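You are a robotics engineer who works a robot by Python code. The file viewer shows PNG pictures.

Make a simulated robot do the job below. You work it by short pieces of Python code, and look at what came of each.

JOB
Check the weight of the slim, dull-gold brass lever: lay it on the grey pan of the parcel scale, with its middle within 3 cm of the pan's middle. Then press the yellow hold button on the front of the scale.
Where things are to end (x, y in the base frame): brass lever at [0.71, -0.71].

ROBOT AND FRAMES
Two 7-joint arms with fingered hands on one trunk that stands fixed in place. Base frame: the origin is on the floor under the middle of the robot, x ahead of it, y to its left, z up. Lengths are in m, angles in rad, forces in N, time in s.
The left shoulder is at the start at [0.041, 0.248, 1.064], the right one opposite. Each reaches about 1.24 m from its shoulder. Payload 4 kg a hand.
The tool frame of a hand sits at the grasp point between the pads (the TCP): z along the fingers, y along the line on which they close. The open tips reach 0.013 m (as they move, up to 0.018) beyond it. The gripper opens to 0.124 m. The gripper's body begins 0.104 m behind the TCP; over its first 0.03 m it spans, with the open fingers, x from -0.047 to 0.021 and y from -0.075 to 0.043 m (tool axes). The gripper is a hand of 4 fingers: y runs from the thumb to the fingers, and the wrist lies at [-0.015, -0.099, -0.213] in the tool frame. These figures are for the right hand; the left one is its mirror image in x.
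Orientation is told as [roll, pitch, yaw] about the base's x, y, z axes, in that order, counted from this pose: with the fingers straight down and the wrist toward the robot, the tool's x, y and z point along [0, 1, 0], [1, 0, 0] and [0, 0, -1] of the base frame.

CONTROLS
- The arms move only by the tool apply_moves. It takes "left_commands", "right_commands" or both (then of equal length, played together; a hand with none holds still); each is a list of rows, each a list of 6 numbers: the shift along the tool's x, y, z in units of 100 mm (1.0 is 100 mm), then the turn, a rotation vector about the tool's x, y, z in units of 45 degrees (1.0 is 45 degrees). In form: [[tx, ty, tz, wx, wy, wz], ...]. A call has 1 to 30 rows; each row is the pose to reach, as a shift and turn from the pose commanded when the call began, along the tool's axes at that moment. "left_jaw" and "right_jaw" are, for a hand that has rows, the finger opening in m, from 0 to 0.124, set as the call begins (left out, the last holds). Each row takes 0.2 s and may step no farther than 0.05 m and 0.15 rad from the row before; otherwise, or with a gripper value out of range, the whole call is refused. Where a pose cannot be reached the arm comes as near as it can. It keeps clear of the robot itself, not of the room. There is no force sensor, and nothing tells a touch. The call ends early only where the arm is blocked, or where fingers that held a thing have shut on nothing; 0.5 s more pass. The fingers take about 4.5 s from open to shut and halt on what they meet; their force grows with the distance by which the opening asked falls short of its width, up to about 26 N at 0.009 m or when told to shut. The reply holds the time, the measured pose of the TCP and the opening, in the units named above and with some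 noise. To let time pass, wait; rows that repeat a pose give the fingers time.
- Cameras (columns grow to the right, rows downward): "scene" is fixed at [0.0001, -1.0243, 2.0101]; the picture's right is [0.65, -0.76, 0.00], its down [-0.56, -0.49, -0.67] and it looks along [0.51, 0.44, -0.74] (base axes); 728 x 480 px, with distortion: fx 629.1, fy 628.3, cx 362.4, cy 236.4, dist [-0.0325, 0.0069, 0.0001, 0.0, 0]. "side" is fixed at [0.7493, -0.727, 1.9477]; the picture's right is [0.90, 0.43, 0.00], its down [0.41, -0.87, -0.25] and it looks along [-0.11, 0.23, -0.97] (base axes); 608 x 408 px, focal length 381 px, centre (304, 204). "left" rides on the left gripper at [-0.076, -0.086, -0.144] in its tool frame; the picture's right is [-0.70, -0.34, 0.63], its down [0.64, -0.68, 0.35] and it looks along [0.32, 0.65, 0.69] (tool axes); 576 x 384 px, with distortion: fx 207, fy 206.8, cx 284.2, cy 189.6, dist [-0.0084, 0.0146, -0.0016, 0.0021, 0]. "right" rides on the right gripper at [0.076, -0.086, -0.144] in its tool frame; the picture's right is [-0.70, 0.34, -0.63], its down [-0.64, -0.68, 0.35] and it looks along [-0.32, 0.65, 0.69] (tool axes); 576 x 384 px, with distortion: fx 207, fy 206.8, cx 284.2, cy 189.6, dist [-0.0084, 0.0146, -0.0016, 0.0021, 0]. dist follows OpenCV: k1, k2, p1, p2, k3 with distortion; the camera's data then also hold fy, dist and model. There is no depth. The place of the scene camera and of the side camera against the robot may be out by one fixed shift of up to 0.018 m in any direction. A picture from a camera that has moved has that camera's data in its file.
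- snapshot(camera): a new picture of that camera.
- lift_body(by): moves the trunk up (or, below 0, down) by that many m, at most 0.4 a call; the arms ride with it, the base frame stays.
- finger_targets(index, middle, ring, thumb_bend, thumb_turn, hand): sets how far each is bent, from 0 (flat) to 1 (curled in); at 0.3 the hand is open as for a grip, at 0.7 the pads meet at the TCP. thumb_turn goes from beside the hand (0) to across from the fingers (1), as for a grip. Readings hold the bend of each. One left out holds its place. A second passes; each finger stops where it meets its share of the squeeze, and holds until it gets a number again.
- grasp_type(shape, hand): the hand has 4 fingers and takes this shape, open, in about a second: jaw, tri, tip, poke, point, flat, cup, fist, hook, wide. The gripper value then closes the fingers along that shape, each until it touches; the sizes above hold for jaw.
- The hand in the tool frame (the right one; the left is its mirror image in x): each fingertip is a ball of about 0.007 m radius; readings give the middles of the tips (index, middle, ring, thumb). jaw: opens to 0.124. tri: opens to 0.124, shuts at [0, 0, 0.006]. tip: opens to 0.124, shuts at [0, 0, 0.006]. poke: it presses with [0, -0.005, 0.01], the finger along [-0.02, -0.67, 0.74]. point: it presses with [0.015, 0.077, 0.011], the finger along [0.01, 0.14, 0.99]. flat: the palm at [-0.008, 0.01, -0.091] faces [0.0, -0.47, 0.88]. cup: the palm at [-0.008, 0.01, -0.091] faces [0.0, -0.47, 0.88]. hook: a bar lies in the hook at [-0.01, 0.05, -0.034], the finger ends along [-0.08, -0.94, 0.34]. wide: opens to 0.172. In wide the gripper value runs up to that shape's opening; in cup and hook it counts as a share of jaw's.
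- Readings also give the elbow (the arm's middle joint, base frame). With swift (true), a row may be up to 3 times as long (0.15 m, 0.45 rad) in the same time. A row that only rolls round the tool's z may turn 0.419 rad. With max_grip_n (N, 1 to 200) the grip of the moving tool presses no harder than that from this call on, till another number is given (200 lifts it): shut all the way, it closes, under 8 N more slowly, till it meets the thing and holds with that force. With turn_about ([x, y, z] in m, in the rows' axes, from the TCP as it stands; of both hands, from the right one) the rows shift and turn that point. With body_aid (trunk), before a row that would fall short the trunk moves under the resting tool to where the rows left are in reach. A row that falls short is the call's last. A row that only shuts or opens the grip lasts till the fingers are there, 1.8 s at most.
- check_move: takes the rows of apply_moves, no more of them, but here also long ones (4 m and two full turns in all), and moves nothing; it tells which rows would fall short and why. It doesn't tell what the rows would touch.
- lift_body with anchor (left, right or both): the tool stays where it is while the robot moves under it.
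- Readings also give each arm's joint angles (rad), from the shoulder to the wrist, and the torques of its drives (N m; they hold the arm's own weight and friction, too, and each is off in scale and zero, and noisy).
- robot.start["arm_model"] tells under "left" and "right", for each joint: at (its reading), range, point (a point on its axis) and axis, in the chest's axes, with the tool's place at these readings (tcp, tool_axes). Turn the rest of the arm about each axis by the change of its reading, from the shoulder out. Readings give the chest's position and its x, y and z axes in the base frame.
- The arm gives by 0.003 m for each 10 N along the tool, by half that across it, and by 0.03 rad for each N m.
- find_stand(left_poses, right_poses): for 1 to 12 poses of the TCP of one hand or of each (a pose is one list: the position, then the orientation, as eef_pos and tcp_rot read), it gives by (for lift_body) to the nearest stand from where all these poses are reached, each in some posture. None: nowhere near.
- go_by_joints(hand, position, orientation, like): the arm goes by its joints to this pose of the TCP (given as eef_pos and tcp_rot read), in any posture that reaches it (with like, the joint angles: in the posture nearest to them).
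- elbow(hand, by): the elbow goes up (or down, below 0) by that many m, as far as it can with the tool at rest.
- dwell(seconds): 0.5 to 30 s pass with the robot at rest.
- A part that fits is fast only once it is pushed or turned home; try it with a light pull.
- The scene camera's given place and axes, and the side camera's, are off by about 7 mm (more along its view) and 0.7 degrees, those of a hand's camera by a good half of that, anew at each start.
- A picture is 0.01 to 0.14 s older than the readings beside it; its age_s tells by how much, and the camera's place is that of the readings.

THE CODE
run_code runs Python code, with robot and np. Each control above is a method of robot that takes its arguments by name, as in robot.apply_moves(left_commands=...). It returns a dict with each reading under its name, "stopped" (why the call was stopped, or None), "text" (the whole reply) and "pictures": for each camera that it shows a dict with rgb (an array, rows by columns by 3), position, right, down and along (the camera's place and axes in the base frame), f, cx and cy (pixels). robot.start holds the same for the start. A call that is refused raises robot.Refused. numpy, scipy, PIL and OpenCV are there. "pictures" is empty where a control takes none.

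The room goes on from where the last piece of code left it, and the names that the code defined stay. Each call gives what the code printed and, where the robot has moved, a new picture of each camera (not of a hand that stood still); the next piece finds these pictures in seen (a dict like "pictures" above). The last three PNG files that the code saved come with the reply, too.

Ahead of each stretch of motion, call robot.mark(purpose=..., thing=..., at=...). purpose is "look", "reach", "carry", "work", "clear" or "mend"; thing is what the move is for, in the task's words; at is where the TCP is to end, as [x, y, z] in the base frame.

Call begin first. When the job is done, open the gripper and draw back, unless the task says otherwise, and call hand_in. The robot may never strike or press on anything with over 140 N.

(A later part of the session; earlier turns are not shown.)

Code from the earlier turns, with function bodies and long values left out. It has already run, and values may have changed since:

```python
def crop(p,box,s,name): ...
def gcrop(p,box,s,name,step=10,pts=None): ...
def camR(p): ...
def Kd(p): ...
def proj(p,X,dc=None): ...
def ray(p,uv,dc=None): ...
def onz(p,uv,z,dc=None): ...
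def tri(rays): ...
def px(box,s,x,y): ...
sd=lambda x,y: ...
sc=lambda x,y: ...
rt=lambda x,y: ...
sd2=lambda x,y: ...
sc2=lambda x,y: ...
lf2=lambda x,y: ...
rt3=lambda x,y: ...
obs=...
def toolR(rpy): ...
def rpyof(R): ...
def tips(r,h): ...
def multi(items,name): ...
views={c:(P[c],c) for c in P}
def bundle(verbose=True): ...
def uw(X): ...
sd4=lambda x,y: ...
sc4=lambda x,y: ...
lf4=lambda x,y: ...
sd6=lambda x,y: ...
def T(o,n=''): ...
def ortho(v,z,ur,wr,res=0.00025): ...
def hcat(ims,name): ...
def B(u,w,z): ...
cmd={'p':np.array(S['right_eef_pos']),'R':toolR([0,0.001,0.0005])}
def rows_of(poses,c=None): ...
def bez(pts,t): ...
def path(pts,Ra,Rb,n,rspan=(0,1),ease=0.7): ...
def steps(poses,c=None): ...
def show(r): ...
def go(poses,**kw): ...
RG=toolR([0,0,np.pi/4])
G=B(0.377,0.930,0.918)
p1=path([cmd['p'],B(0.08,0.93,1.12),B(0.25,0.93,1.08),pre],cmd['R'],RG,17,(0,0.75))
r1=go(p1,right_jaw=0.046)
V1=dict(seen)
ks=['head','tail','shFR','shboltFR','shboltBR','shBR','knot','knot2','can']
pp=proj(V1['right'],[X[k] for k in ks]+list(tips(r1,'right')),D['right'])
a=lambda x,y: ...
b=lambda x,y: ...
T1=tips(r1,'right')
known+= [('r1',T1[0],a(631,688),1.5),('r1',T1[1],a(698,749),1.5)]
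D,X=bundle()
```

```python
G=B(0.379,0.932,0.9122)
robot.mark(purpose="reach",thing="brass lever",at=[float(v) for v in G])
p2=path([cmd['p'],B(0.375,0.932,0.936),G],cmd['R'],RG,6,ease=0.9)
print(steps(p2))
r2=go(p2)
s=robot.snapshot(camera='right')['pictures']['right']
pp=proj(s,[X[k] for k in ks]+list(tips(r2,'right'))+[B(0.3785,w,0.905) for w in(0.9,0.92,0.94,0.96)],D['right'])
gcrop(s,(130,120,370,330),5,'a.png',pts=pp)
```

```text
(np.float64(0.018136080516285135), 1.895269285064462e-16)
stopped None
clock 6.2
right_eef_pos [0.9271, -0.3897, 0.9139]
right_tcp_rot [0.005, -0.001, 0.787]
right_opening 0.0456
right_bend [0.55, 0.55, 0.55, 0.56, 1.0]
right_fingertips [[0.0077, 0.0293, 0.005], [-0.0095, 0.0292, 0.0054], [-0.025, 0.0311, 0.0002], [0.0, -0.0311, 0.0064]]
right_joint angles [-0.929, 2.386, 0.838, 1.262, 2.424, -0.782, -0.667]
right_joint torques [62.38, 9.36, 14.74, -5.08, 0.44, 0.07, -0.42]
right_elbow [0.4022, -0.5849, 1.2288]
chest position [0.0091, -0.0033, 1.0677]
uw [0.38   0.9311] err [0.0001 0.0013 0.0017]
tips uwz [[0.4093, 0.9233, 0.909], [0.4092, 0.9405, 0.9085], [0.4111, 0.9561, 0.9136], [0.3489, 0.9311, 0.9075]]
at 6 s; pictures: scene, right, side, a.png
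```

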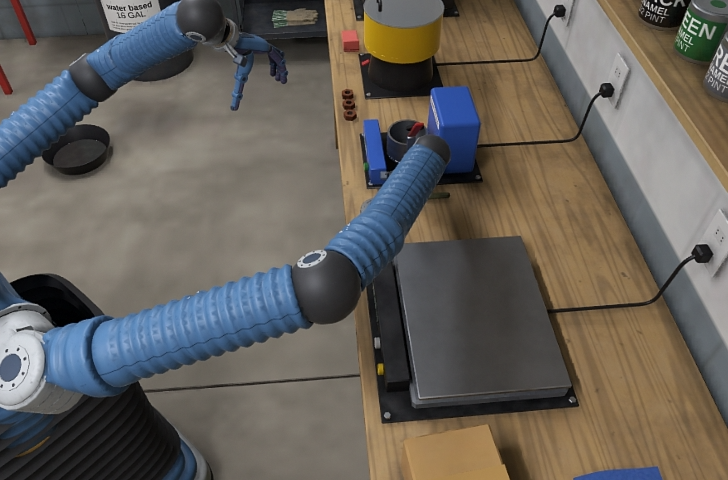

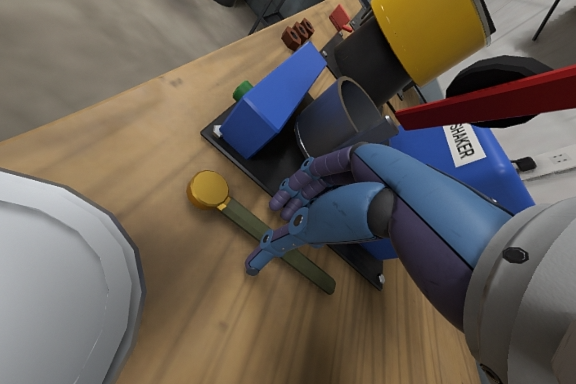

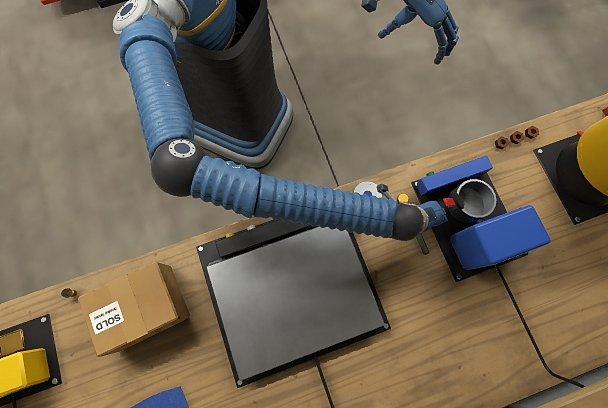

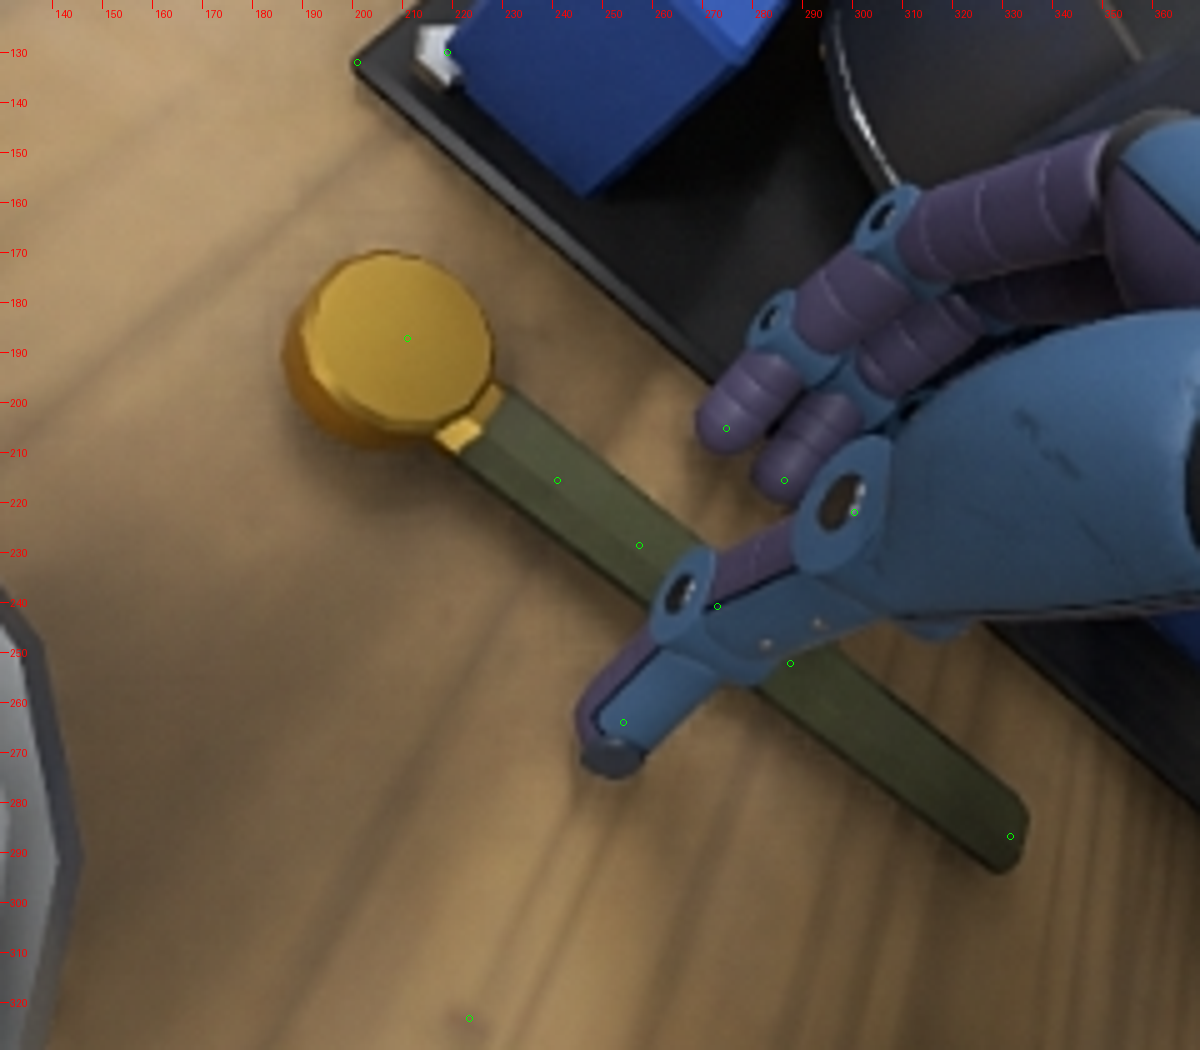

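```python
views['r2']=(s,'right')
a=lambda x,y:px((130,120),5,x,y)
for k,uv in {'head':a(399,336),'tail':a(1014,838),'shFR':a(352,60),'knot':a(467,1025)}.items(): obs[k]['r2']=uv
D,X=bundle()
hcat([ortho(v,0.906,(0.33,0.43),(0.82,1.06)) for v in('r1','r2','left')],'a.png')
hcat([ortho(v,0.899,(0.26,0.46),(0.74,1.16),0.0005) for v in('r1','r2','left')],'b.png')
```

```text
cost 21.18674071291927 226
scene [-0.0054 -0.001  -0.0014  0.0072 -0.0071 -0.0089]
side [-0.0016  0.0003  0.0041 -0.0044 -0.0031  0.0015]
left [-0.0041 -0.0007  0.0049 -0.0039 -0.003   0.0057]
right [ 0.0023  0.0015 -0.0064  0.0004  0.0062 -0.0035]
panFL [ 0.7478 -0.4801  0.9492] uw [0.1893 0.8683] sd [0.0016 0.0011 0.002 ] [0.2 0.2 0.2]
panFR [ 0.4808 -0.7471  0.9491] uw [-0.1883  0.8682] sd [0.0016 0.0016 0.0021] [0.2 0.1]
panBL [ 0.9516 -0.6815  0.9491] uw [0.191  1.1548] sd [0.0025 0.0014 0.0021] [0.6 0.4 0.4]
panBR [ 0.6845 -0.9504  0.9494] uw [-0.188  1.156] sd [0.0022 0.002  0.0021] [0.3 0.2]
boltFL [ 0.7111 -0.4298  0.9106] uw [0.1989 0.8068] sd [0.0015 0.0011 0.002 ] [0.2 0.1 0.2]
boltFR [ 0.4322 -0.7113  0.9106] uw [-0.1974  0.8085] sd [0.0016 0.0016 0.0021] [0.2 0.1]
boltBR [ 0.6845 -0.9632  0.9105] uw [-0.1971  1.1651] sd [0.0022 0.0021 0.0021] [0.1 0.1]
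baseFL [ 0.7115 -0.4149  0.9038] uw [0.2097 0.7965] sd [0.0015 0.0011 0.002 ] [0.1 0.1 0.2]
baseFR [ 0.4154 -0.7126  0.9036] uw [-0.2101  0.7976] sd [0.0016 0.0017 0.002 ] [0.4 0.2]
baseBR [ 0.6847 -0.9785  0.9038] uw [-0.2077  1.176 ] sd [0.0022 0.0022 0.002 ] [0.2 0.2]
yellow [ 0.491  -0.6456  0.9281] uw [-0.1093  0.8037] sd [0.0019 0.0017 0.0027] [0.6 0.4 0.4]
white [ 0.5331 -0.6034  0.9281] uw [-0.0497  0.8036] sd [0.002  0.0017 0.0027] [0.5 0.5 0.2]
can [ 0.7809 -0.4005  0.9847] uw [0.269  0.8354] sd [0.0012 0.0008 0.0017] [0.2 0.2 0.3 0.3 0.2]
head [ 0.8769 -0.3437  0.9132] uw [0.3771 0.8631] sd [0.0015 0.001  0.0024] [0.1 1.1 0.6 0.5 0.5]
tail [ 0.9938 -0.4594  0.9063] uw [0.3779 1.0276] sd [0.0026 0.0012 0.0026] [0.4 0.5 0.4 0.3 0.5 0.4]
shFR [ 0.8815 -0.2859  0.9039] uw [0.4212 0.8255] sd [0.0014 0.0011 0.0019] [0.1 0.5 0.3 0.6 0.3]
shboltFR [ 0.8966 -0.2851  0.9105] uw [0.4323 0.8356] sd [0.0016 0.0011 0.002 ] [0.2 0.2 0.1]
shboltBR [ 1.0921 -0.4802  0.9103] uw [0.4326 1.1118] sd [0.0023 0.0012 0.002 ] [0.4 0.1 0.3 0.5 0.1]
shBR [ 1.0927 -0.4959  0.9036] uw [0.422  1.1233] sd [0.0023 0.0012 0.002 ] [0.2 0.3 0.1 0.1]
knot [ 0.8743 -0.4456  0.8985] uw [0.3031 0.9334] sd [0.0015 0.0009 0.0021] [0.2 0.4 0.6 0.4 0.3]
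knot2 [ 0.8693 -0.2303  0.8982] uw [0.4518 0.7776] sd [0.0014 0.0015 0.0021] [0.5 0.2 0.6 0.4]
at 6 s; pictures: a.png, b.png
```

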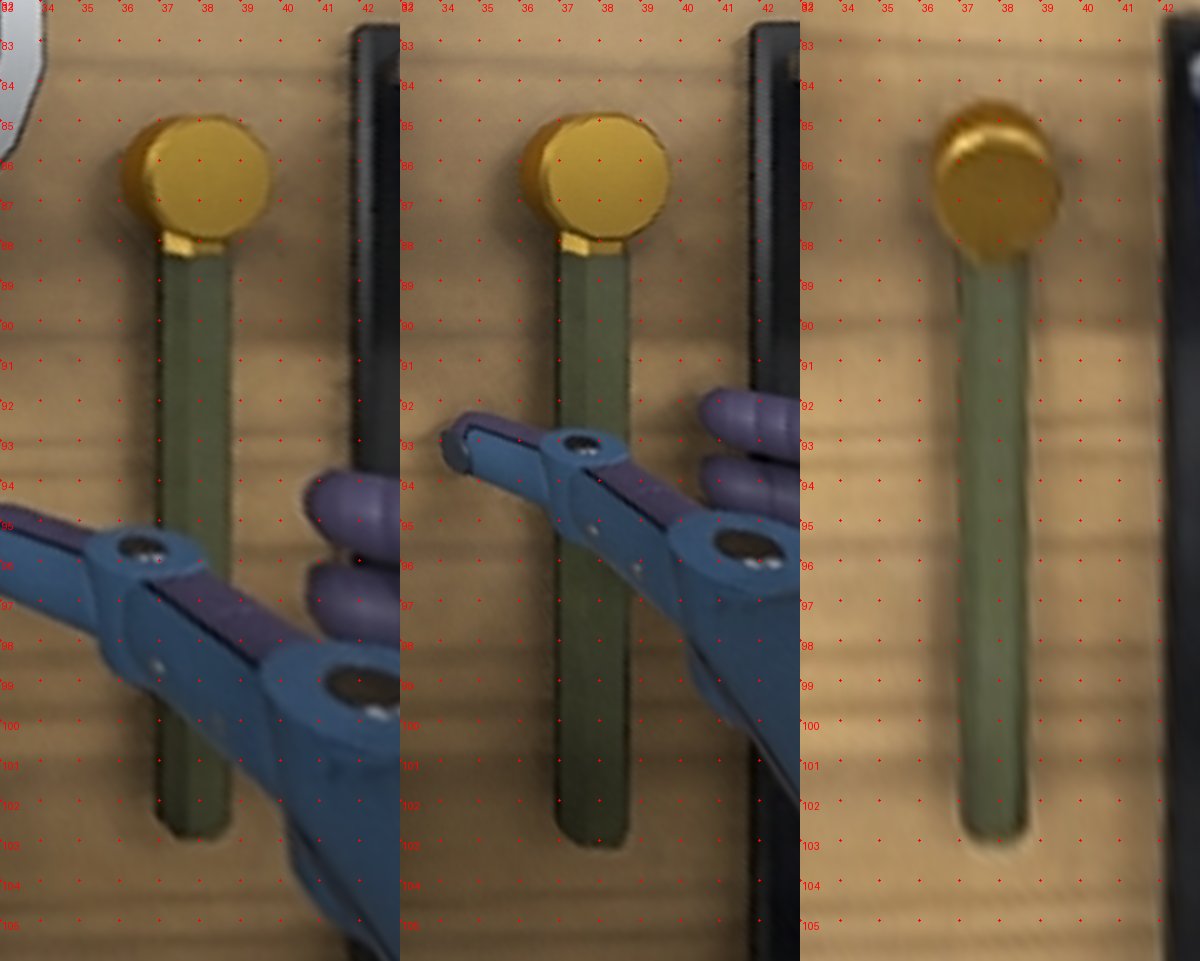

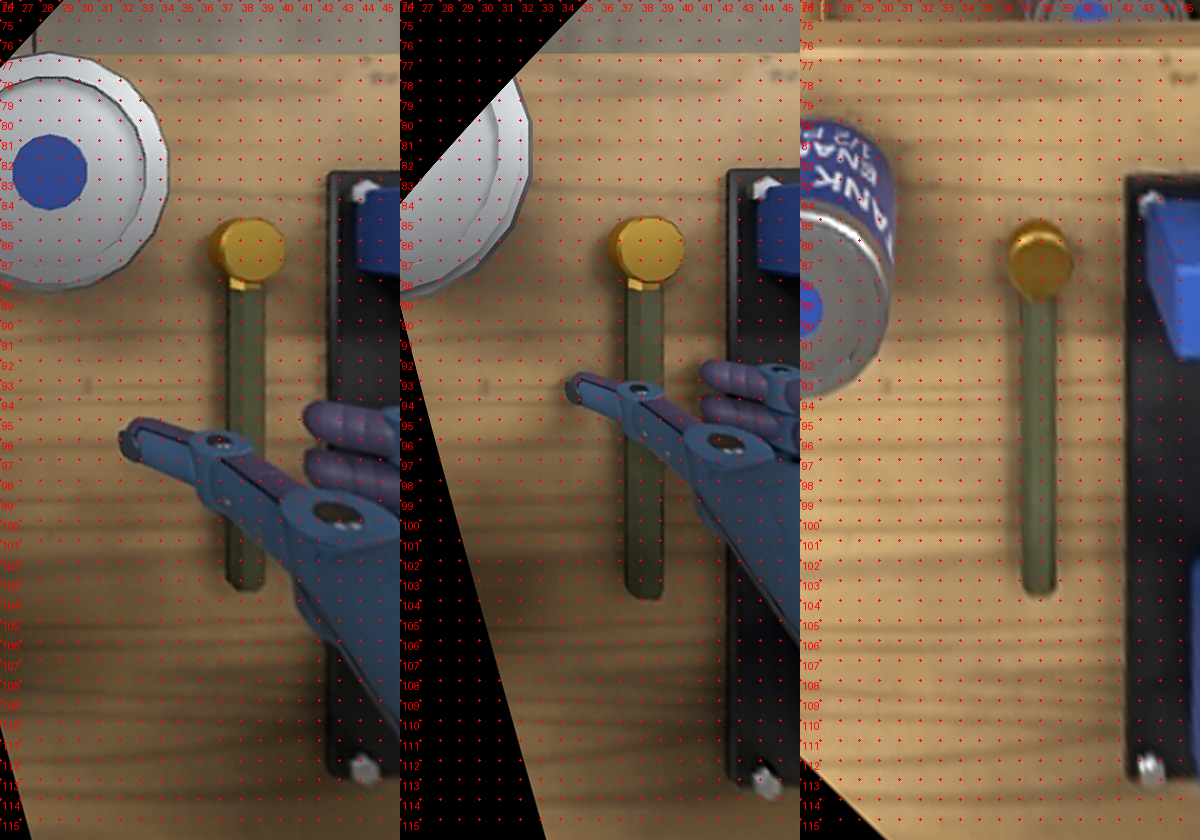

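```python
G2=B(0.378,0.932,0.9114)
robot.mark(purpose="reach",thing="brass lever",at=[float(v) for v in G2])
r3=go([(G2,RG)]*6,right_jaw=0.0)
s=robot.snapshot(camera='right')['pictures']['right']
views['r3']=(s,'right')
gcrop(s,(130,120,370,330),5,'a.png',pts=proj(s,tips(r3,'right'),D['right']))
```

```text
stopped None
clock 7.9
right_eef_pos [0.9248, -0.3903, 0.9133]
right_tcp_rot [0.005, -0.001, 0.787]
right_opening 0.0151
right_bend [0.68, 0.67, 0.68, 0.63, 1.0]
right_fingertips [[0.008, 0.0113, 0.0056], [-0.009, 0.0108, 0.0039], [-0.0253, 0.0107, -0.0004], [-0.0003, -0.0183, 0.007]]
right_joint angles [-0.927, 2.384, 0.836, 1.265, 2.423, -0.78, -0.667]
right_joint torques [60.2, 10.13, 13.94, -4.72, 0.53, 0.17, -0.48]
right_elbow [0.4009, -0.5856, 1.2319]
chest position [0.009, -0.0032, 1.0676]
uw [0.3779 0.9299] err [-0.0015  0.0014  0.0019]
tips uwz [[0.3892, 0.9219, 0.9078], [0.3888, 0.9389, 0.9094], [0.3887, 0.9552, 0.9136], [0.3597, 0.9302, 0.9063]]
at 8 s; pictures: scene, right, side, a.png
```

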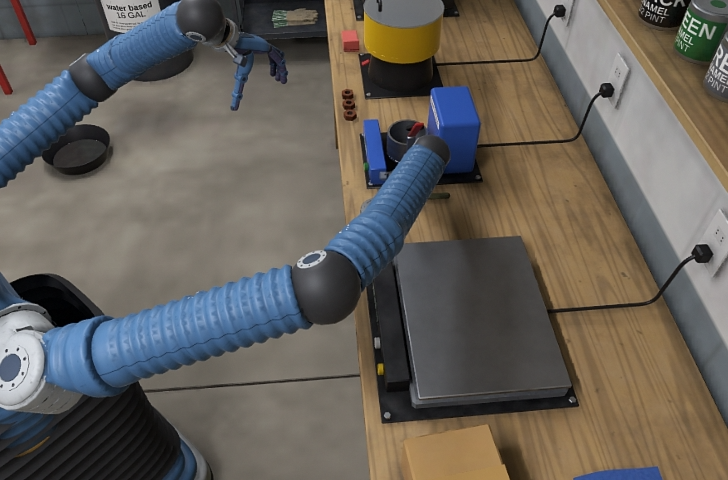

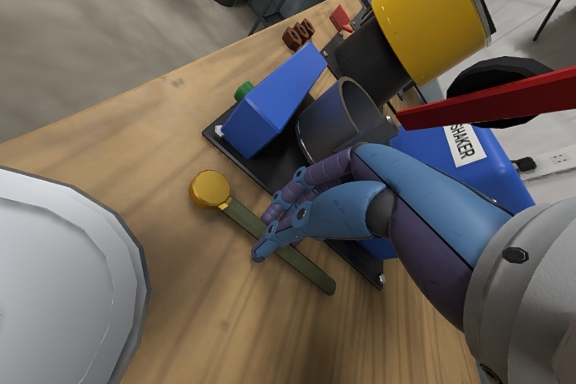

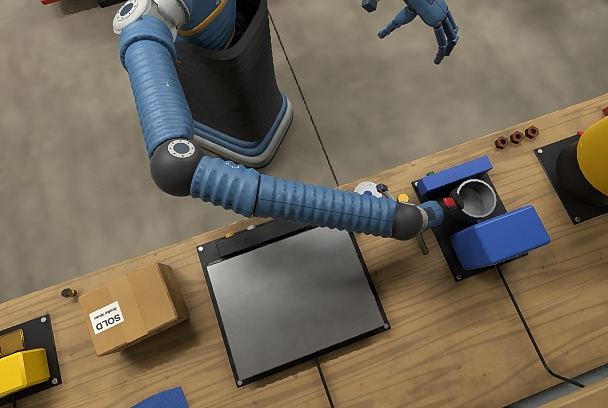

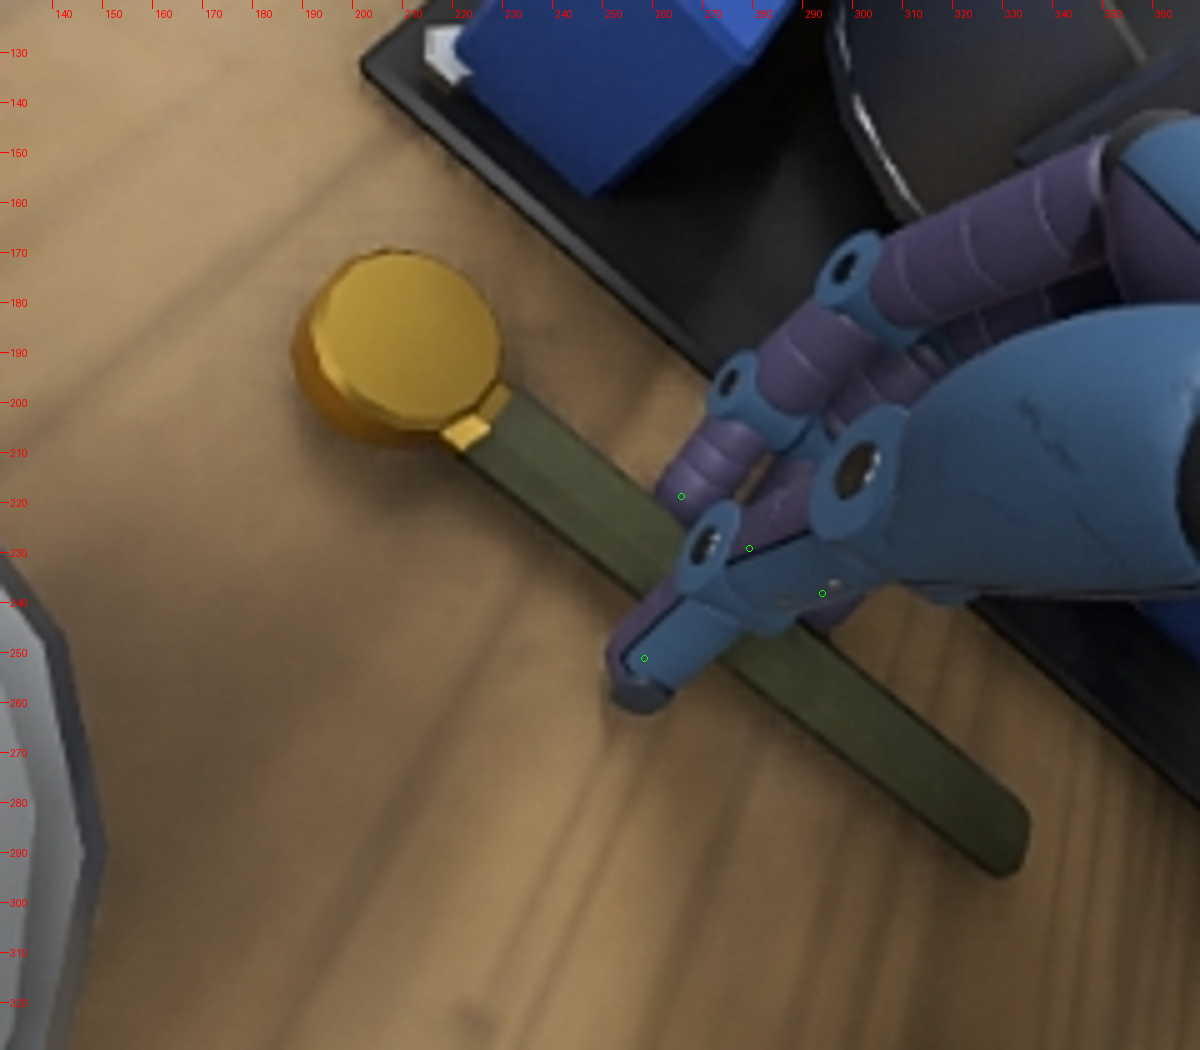

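```python
q=robot.snapshot(camera='right');print(q['text'])
s=q['pictures']['right'];views['r3']=(s,'right')
gcrop(s,(225,190,315,280),12,'a.png')
hcat([ortho(v,0.907,(0.33,0.43),(0.82,1.06)) for v in('r2','r3')],'b.png')
```

```text
taken
at 8 s; pictures: a.png, b.png
```

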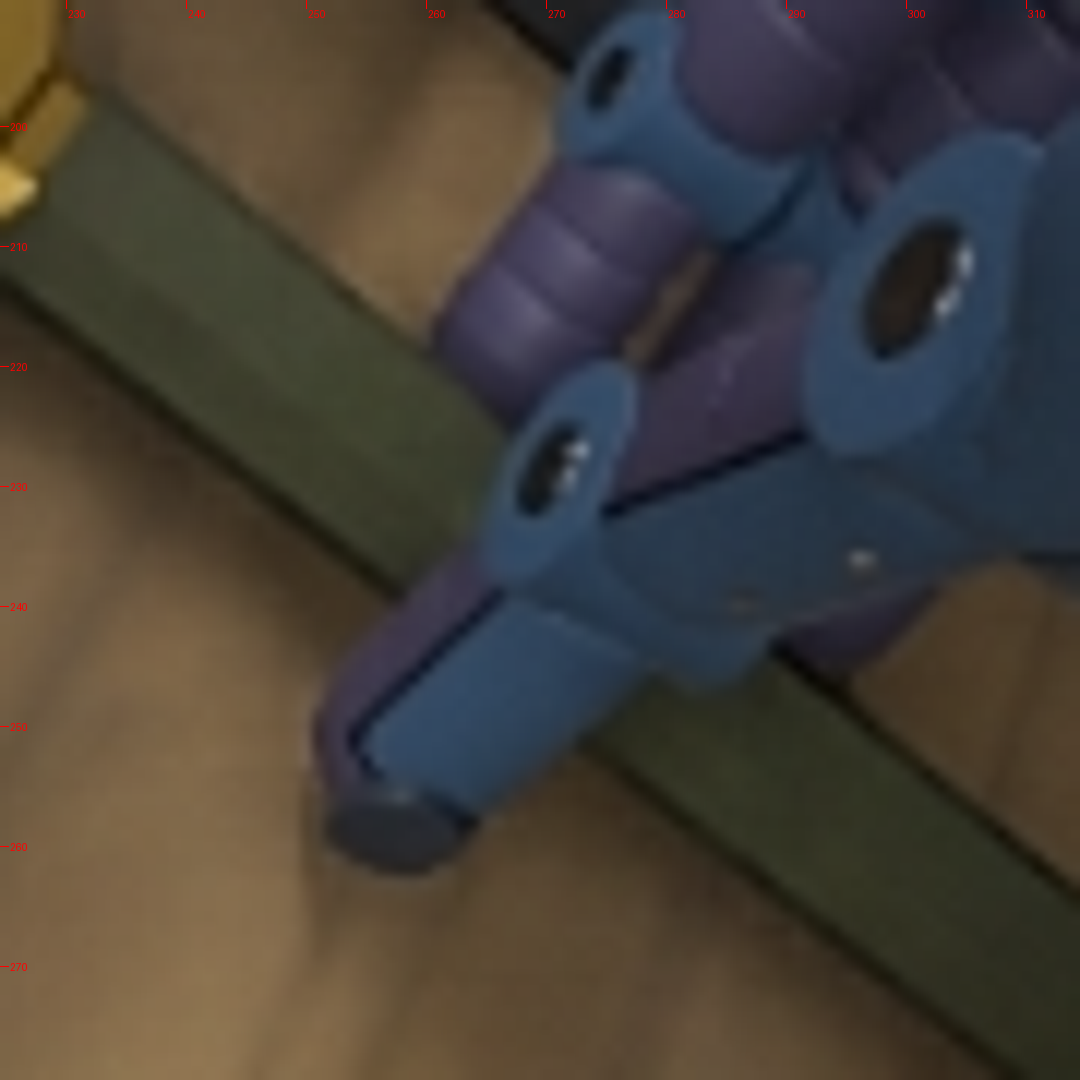

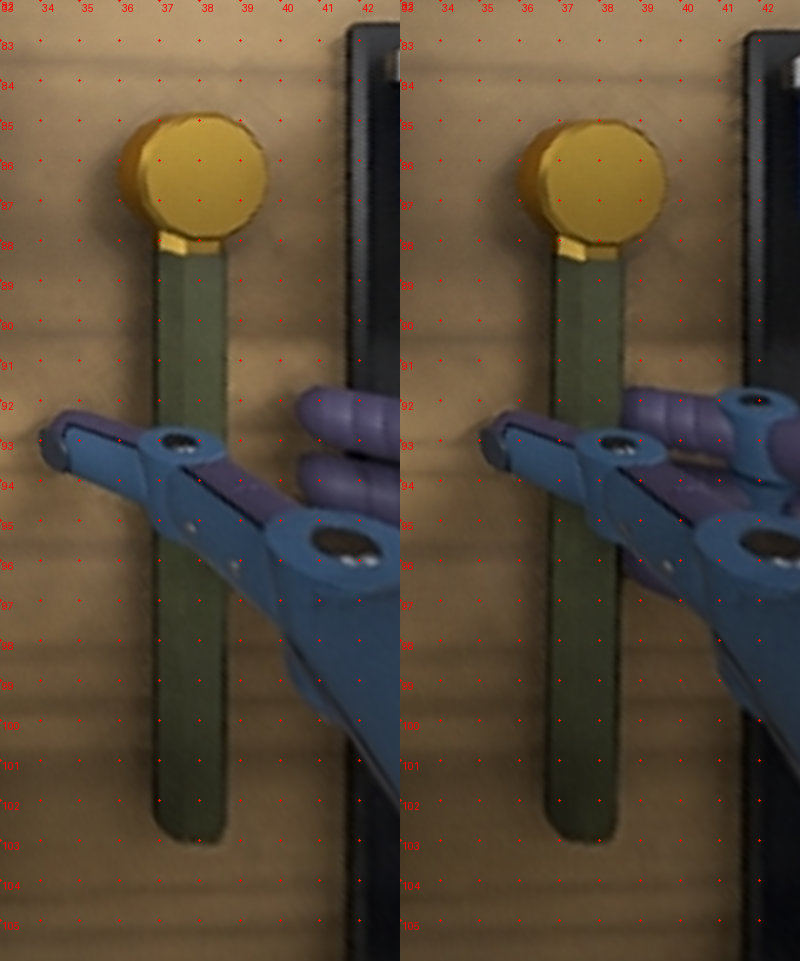

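```python
PL=B(0.003,1.000,0.963)
robot.mark(purpose="carry",thing="brass lever",at=[float(v) for v in PL])
p3=path([cmd['p'],B(0.376,0.932,0.925),B(0.362,0.933,0.943)],cmd['R'],RG,4,ease=0.9)
r4=go(p3)
s=robot.snapshot(camera='right')['pictures']['right']
views['r4']=(s,'right')
gcrop(s,(130,120,370,330),5,'a.png',pts=proj(s,tips(r4,'right'),D['right']))
```

```text
stopped None
clock 9.1
right_eef_pos [0.9153, -0.402, 0.9446]
right_tcp_rot [0.005, -0.001, 0.787]
right_opening 0.0122
right_bend [0.67, 0.67, 0.69, 0.65, 1.0]
right_fingertips [[0.01, 0.0113, 0.005], [-0.0088, 0.0121, 0.0047], [-0.0253, 0.0107, -0.0004], [-0.0002, -0.0159, 0.0065]]
right_joint angles [-0.866, 2.367, 0.812, 1.283, 2.436, -0.813, -0.665]
right_joint torques [62.33, 10.62, 15.06, -5.68, 0.6, 0.08, -0.31]
right_elbow [0.3867, -0.5939, 1.2463]
chest position [0.0091, -0.0035, 1.0661]
uw [0.363  0.9315] err [-0.0004  0.0018  0.0016]
tips uwz [[0.3742, 0.9214, 0.9397], [0.3751, 0.9402, 0.9399], [0.3737, 0.9568, 0.9449], [0.3471, 0.9317, 0.9381]]
at 9 s; pictures: scene, right, side, a.png
```

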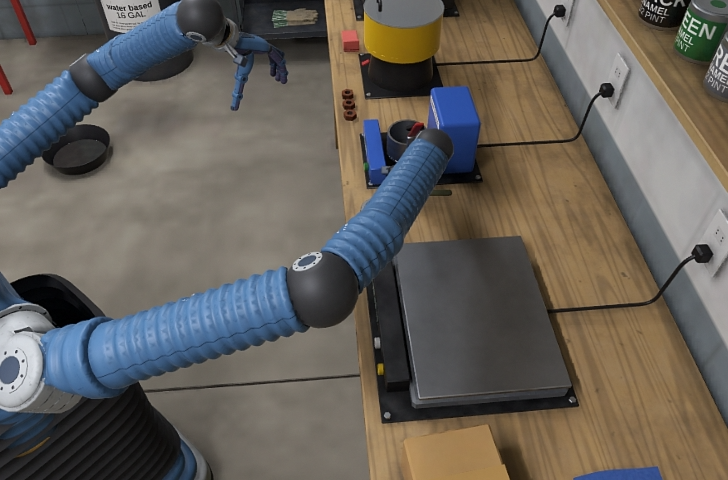

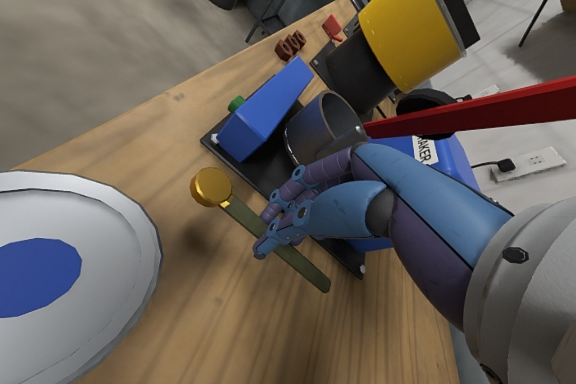

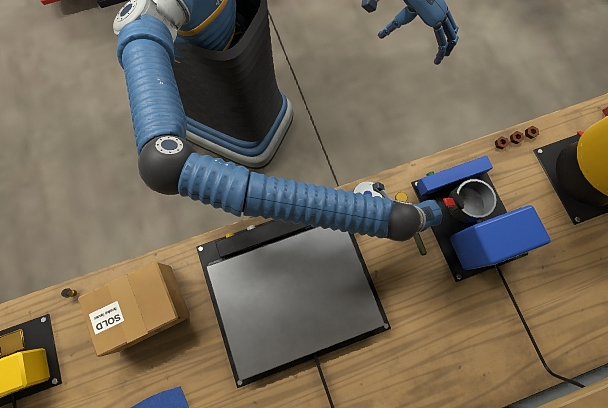

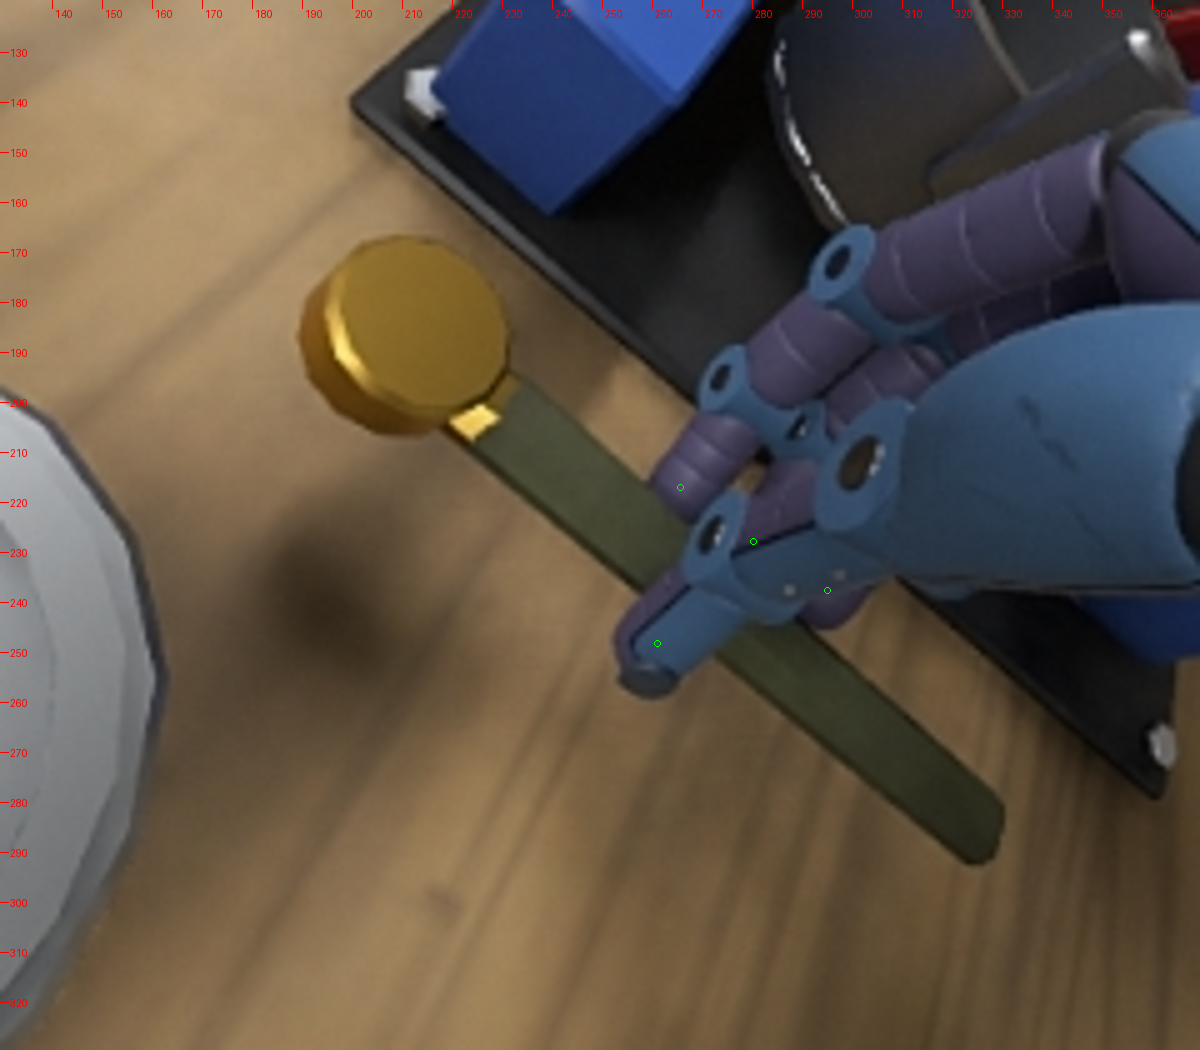

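```python
above=B(0.006,1.001,0.980)
p4=path([cmd['p'],B(0.325,0.995,1.000),B(0.28,1.005,1.012),B(0.04,1.001,1.015),above],cmd['R'],RG,16,ease=0.85)
print(steps(p4))
for p,R in p4:
    q=np.r_[uw(p),p[2]];print(q.round(3),'gap head-can',round(np.hypot(q[0]-0.002-0.269,q[1]-0.069-0.835)-0.054,3))
c=robot.check_move(right_commands=rows_of(p4));print(c['text'])
if 'every row is in reach' in c['text']:
    r5=go(p4)
    s=robot.snapshot(camera='right')['pictures']['right']
    views['r5']=(s,'right')
    gcrop(s,(130,120,370,330),5,'a.png',pts=proj(s,tips(r5,'right'),D['right']))
```

```text
(np.float64(0.03504963320397195), 0.0)
[0.359 0.938 0.948] gap head-can 0.04
[0.352 0.947 0.956] gap head-can 0.038
[0.341 0.96  0.968] gap head-can 0.036
[0.323 0.973 0.98 ] gap head-can 0.032
[0.298 0.983 0.99 ] gap head-can 0.03
[0.268 0.991 0.998] gap head-can 0.033
[0.234 0.995 1.002] gap head-can 0.044
[0.2   0.998 1.005] gap head-can 0.064
[0.165 1.    1.005] gap head-can 0.089
[0.131 1.001 1.005] gap head-can 0.117
[0.099 1.001 1.003] gap head-can 0.144
[0.07  1.001 1.   ] gap head-can 0.17
[0.045 1.001 0.995] gap head-can 0.192
[0.025 1.001 0.99 ] gap head-can 0.21
[0.012 1.001 0.984] gap head-can 0.223
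[0.006 1.001 0.98 ] gap head-can 0.228
every row is in reach
right fingertips at the last pose, as now bent (base frame): [[0.711, -0.687, 0.977], [0.726, -0.7, 0.977], [0.735, -0.713, 0.982], [0.699, -0.713, 0.975]]
stopped None
clock 13.2
right_eef_pos [0.7107, -0.7007, 0.9814]
right_tcp_rot [0.001, 0.001, 0.784]
right_opening 0.0128
right_bend [0.67, 0.67, 0.68, 0.64, 1.0]
right_fingertips [[0.0091, 0.0108, 0.0051], [-0.0088, 0.0121, 0.0047], [-0.0265, 0.01, 0.0012], [-0.0005, -0.0149, 0.0084]]
right_joint angles [-0.55, 1.841, 0.737, 1.391, 2.241, -1.173, -0.864]
right_joint torques [37.55, 25.16, 16.97, -2.04, 0.97, 0.06, -0.3]
right_elbow [0.1656, -0.7437, 1.1726]
chest position [0.0075, -0.0051, 1.0674]
uw [0.0071 0.998 ] err [-0.0014  0.0029  0.0014]
tips uwz [[0.0179, 0.9889, 0.9763], [0.0192, 1.0068, 0.9767], [0.017, 1.0245, 0.9802], [-0.0078, 0.9985, 0.973]]
at 13 s; pictures: scene, right, side, a.png
```

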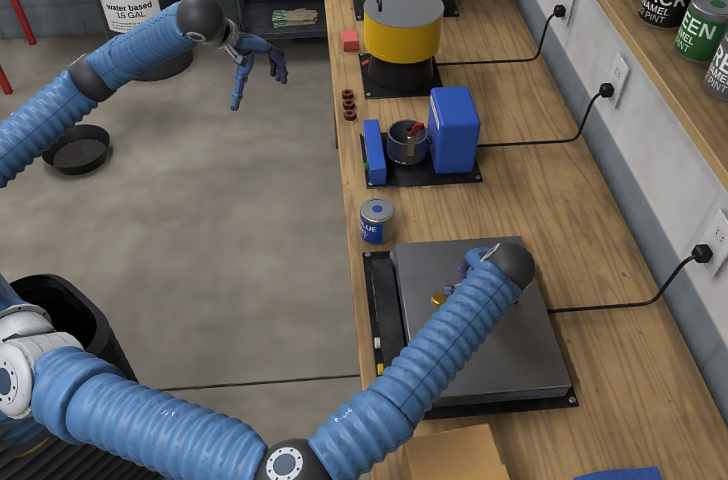

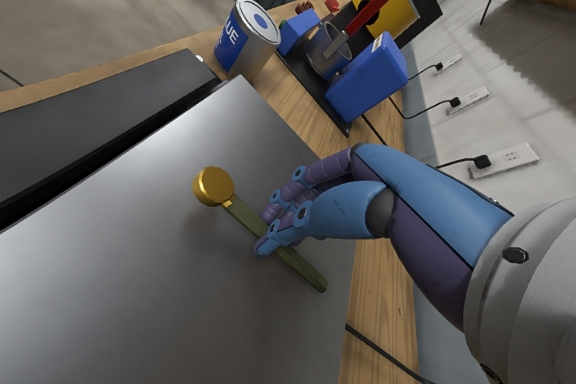

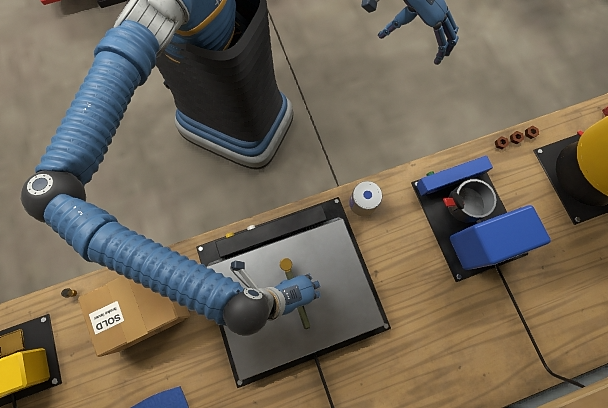

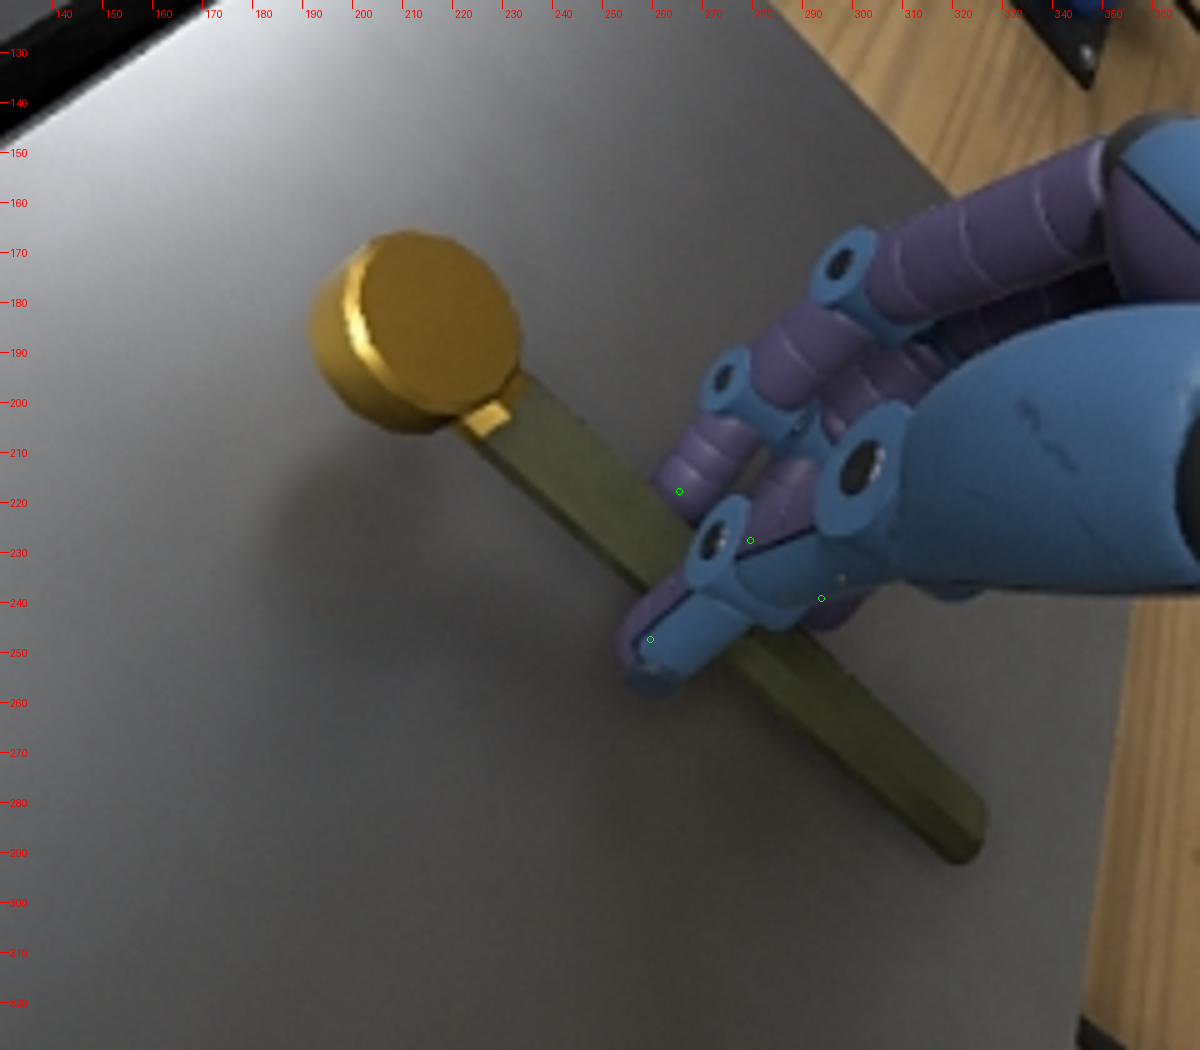

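```python
PL=B(0.002,1.002,0.9635)
robot.mark(purpose="carry",thing="brass lever",at=[float(v) for v in PL])
r6=go(path([cmd['p'],B(0.002,1.002,0.972),PL],cmd['R'],RG,4,ease=0.9))
s=robot.snapshot(camera='right')['pictures']['right']
gcrop(s,(130,120,370,330),4,'a.png')
if r6['stopped'] is None:
    robot.mark(purpose="clear",thing="brass lever",at=[float(v) for v in PL])
    r7=go([(PL,RG)],right_jaw=0.045)
    s=robot.snapshot(camera='right')['pictures']['right']
    views['r7']=(s,'right')
    gcrop(s,(130,120,370,330),4,'b.png')
    hcat([ortho('r7',0.957,(-0.06,0.06),(0.89,1.13))],'c.png')
```

```text
stopped None
clock 14.5
right_eef_pos [0.7095, -0.7034, 0.9689]
right_tcp_rot [-0.007, -0.002, 0.786]
right_opening 0.0129
right_bend [0.67, 0.68, 0.7, 0.64, 1.0]
right_fingertips [[0.01, 0.0105, 0.0053], [-0.0084, 0.0108, 0.0044], [-0.0261, 0.0074, 0.0004], [0.0004, -0.0151, 0.0076]]
right_joint angles [-0.559, 1.829, 0.731, 1.398, 2.236, -1.155, -0.881]
right_joint torques [29.34, 22.53, 12.49, -0.93, 0.24, -0.56, -0.18]
right_elbow [0.1634, -0.7456, 1.1664]
chest position [0.0062, -0.0049, 1.0684]
uw [0.0043 0.9991] err [-0.0004  0.0037  0.0054]
tips uwz [[0.0148, 0.9891, 0.9636], [0.0151, 1.0075, 0.9646], [0.0117, 1.0252, 0.9687], [-0.0108, 0.9987, 0.9613]]
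stopped None
clock 16.2
right_eef_pos [0.7096, -0.7057, 0.9652]
right_tcp_rot [0.001, 0.003, 0.785]
right_opening 0.0531
right_bend [0.56, 0.56, 0.56, 0.51, 1.0]
right_fingertips [[0.0079, 0.029, 0.0048], [-0.0092, 0.0296, 0.0042], [-0.0258, 0.03, 0.0001], [0.0008, -0.0382, 0.0062]]
right_joint angles [-0.562, 1.831, 0.73, 1.396, 2.241, -1.157, -0.88]
right_joint torques [37.38, 24.35, 16.59, -2.0, 0.87, -0.03, -0.54]
right_elbow [0.1653, -0.7432, 1.1645]
chest position [0.0079, -0.0051, 1.0682]
uw [0.0028 1.0008] err [-0.0003  0.0014  0.0017]
tips uwz [[0.0317, 0.9929, 0.9603], [0.0323, 1.01, 0.9609], [0.0327, 1.0266, 0.965], [-0.0355, 0.9999, 0.9591]]
at 16 s; pictures: scene, right, side, a.png, b.png, c.png
```

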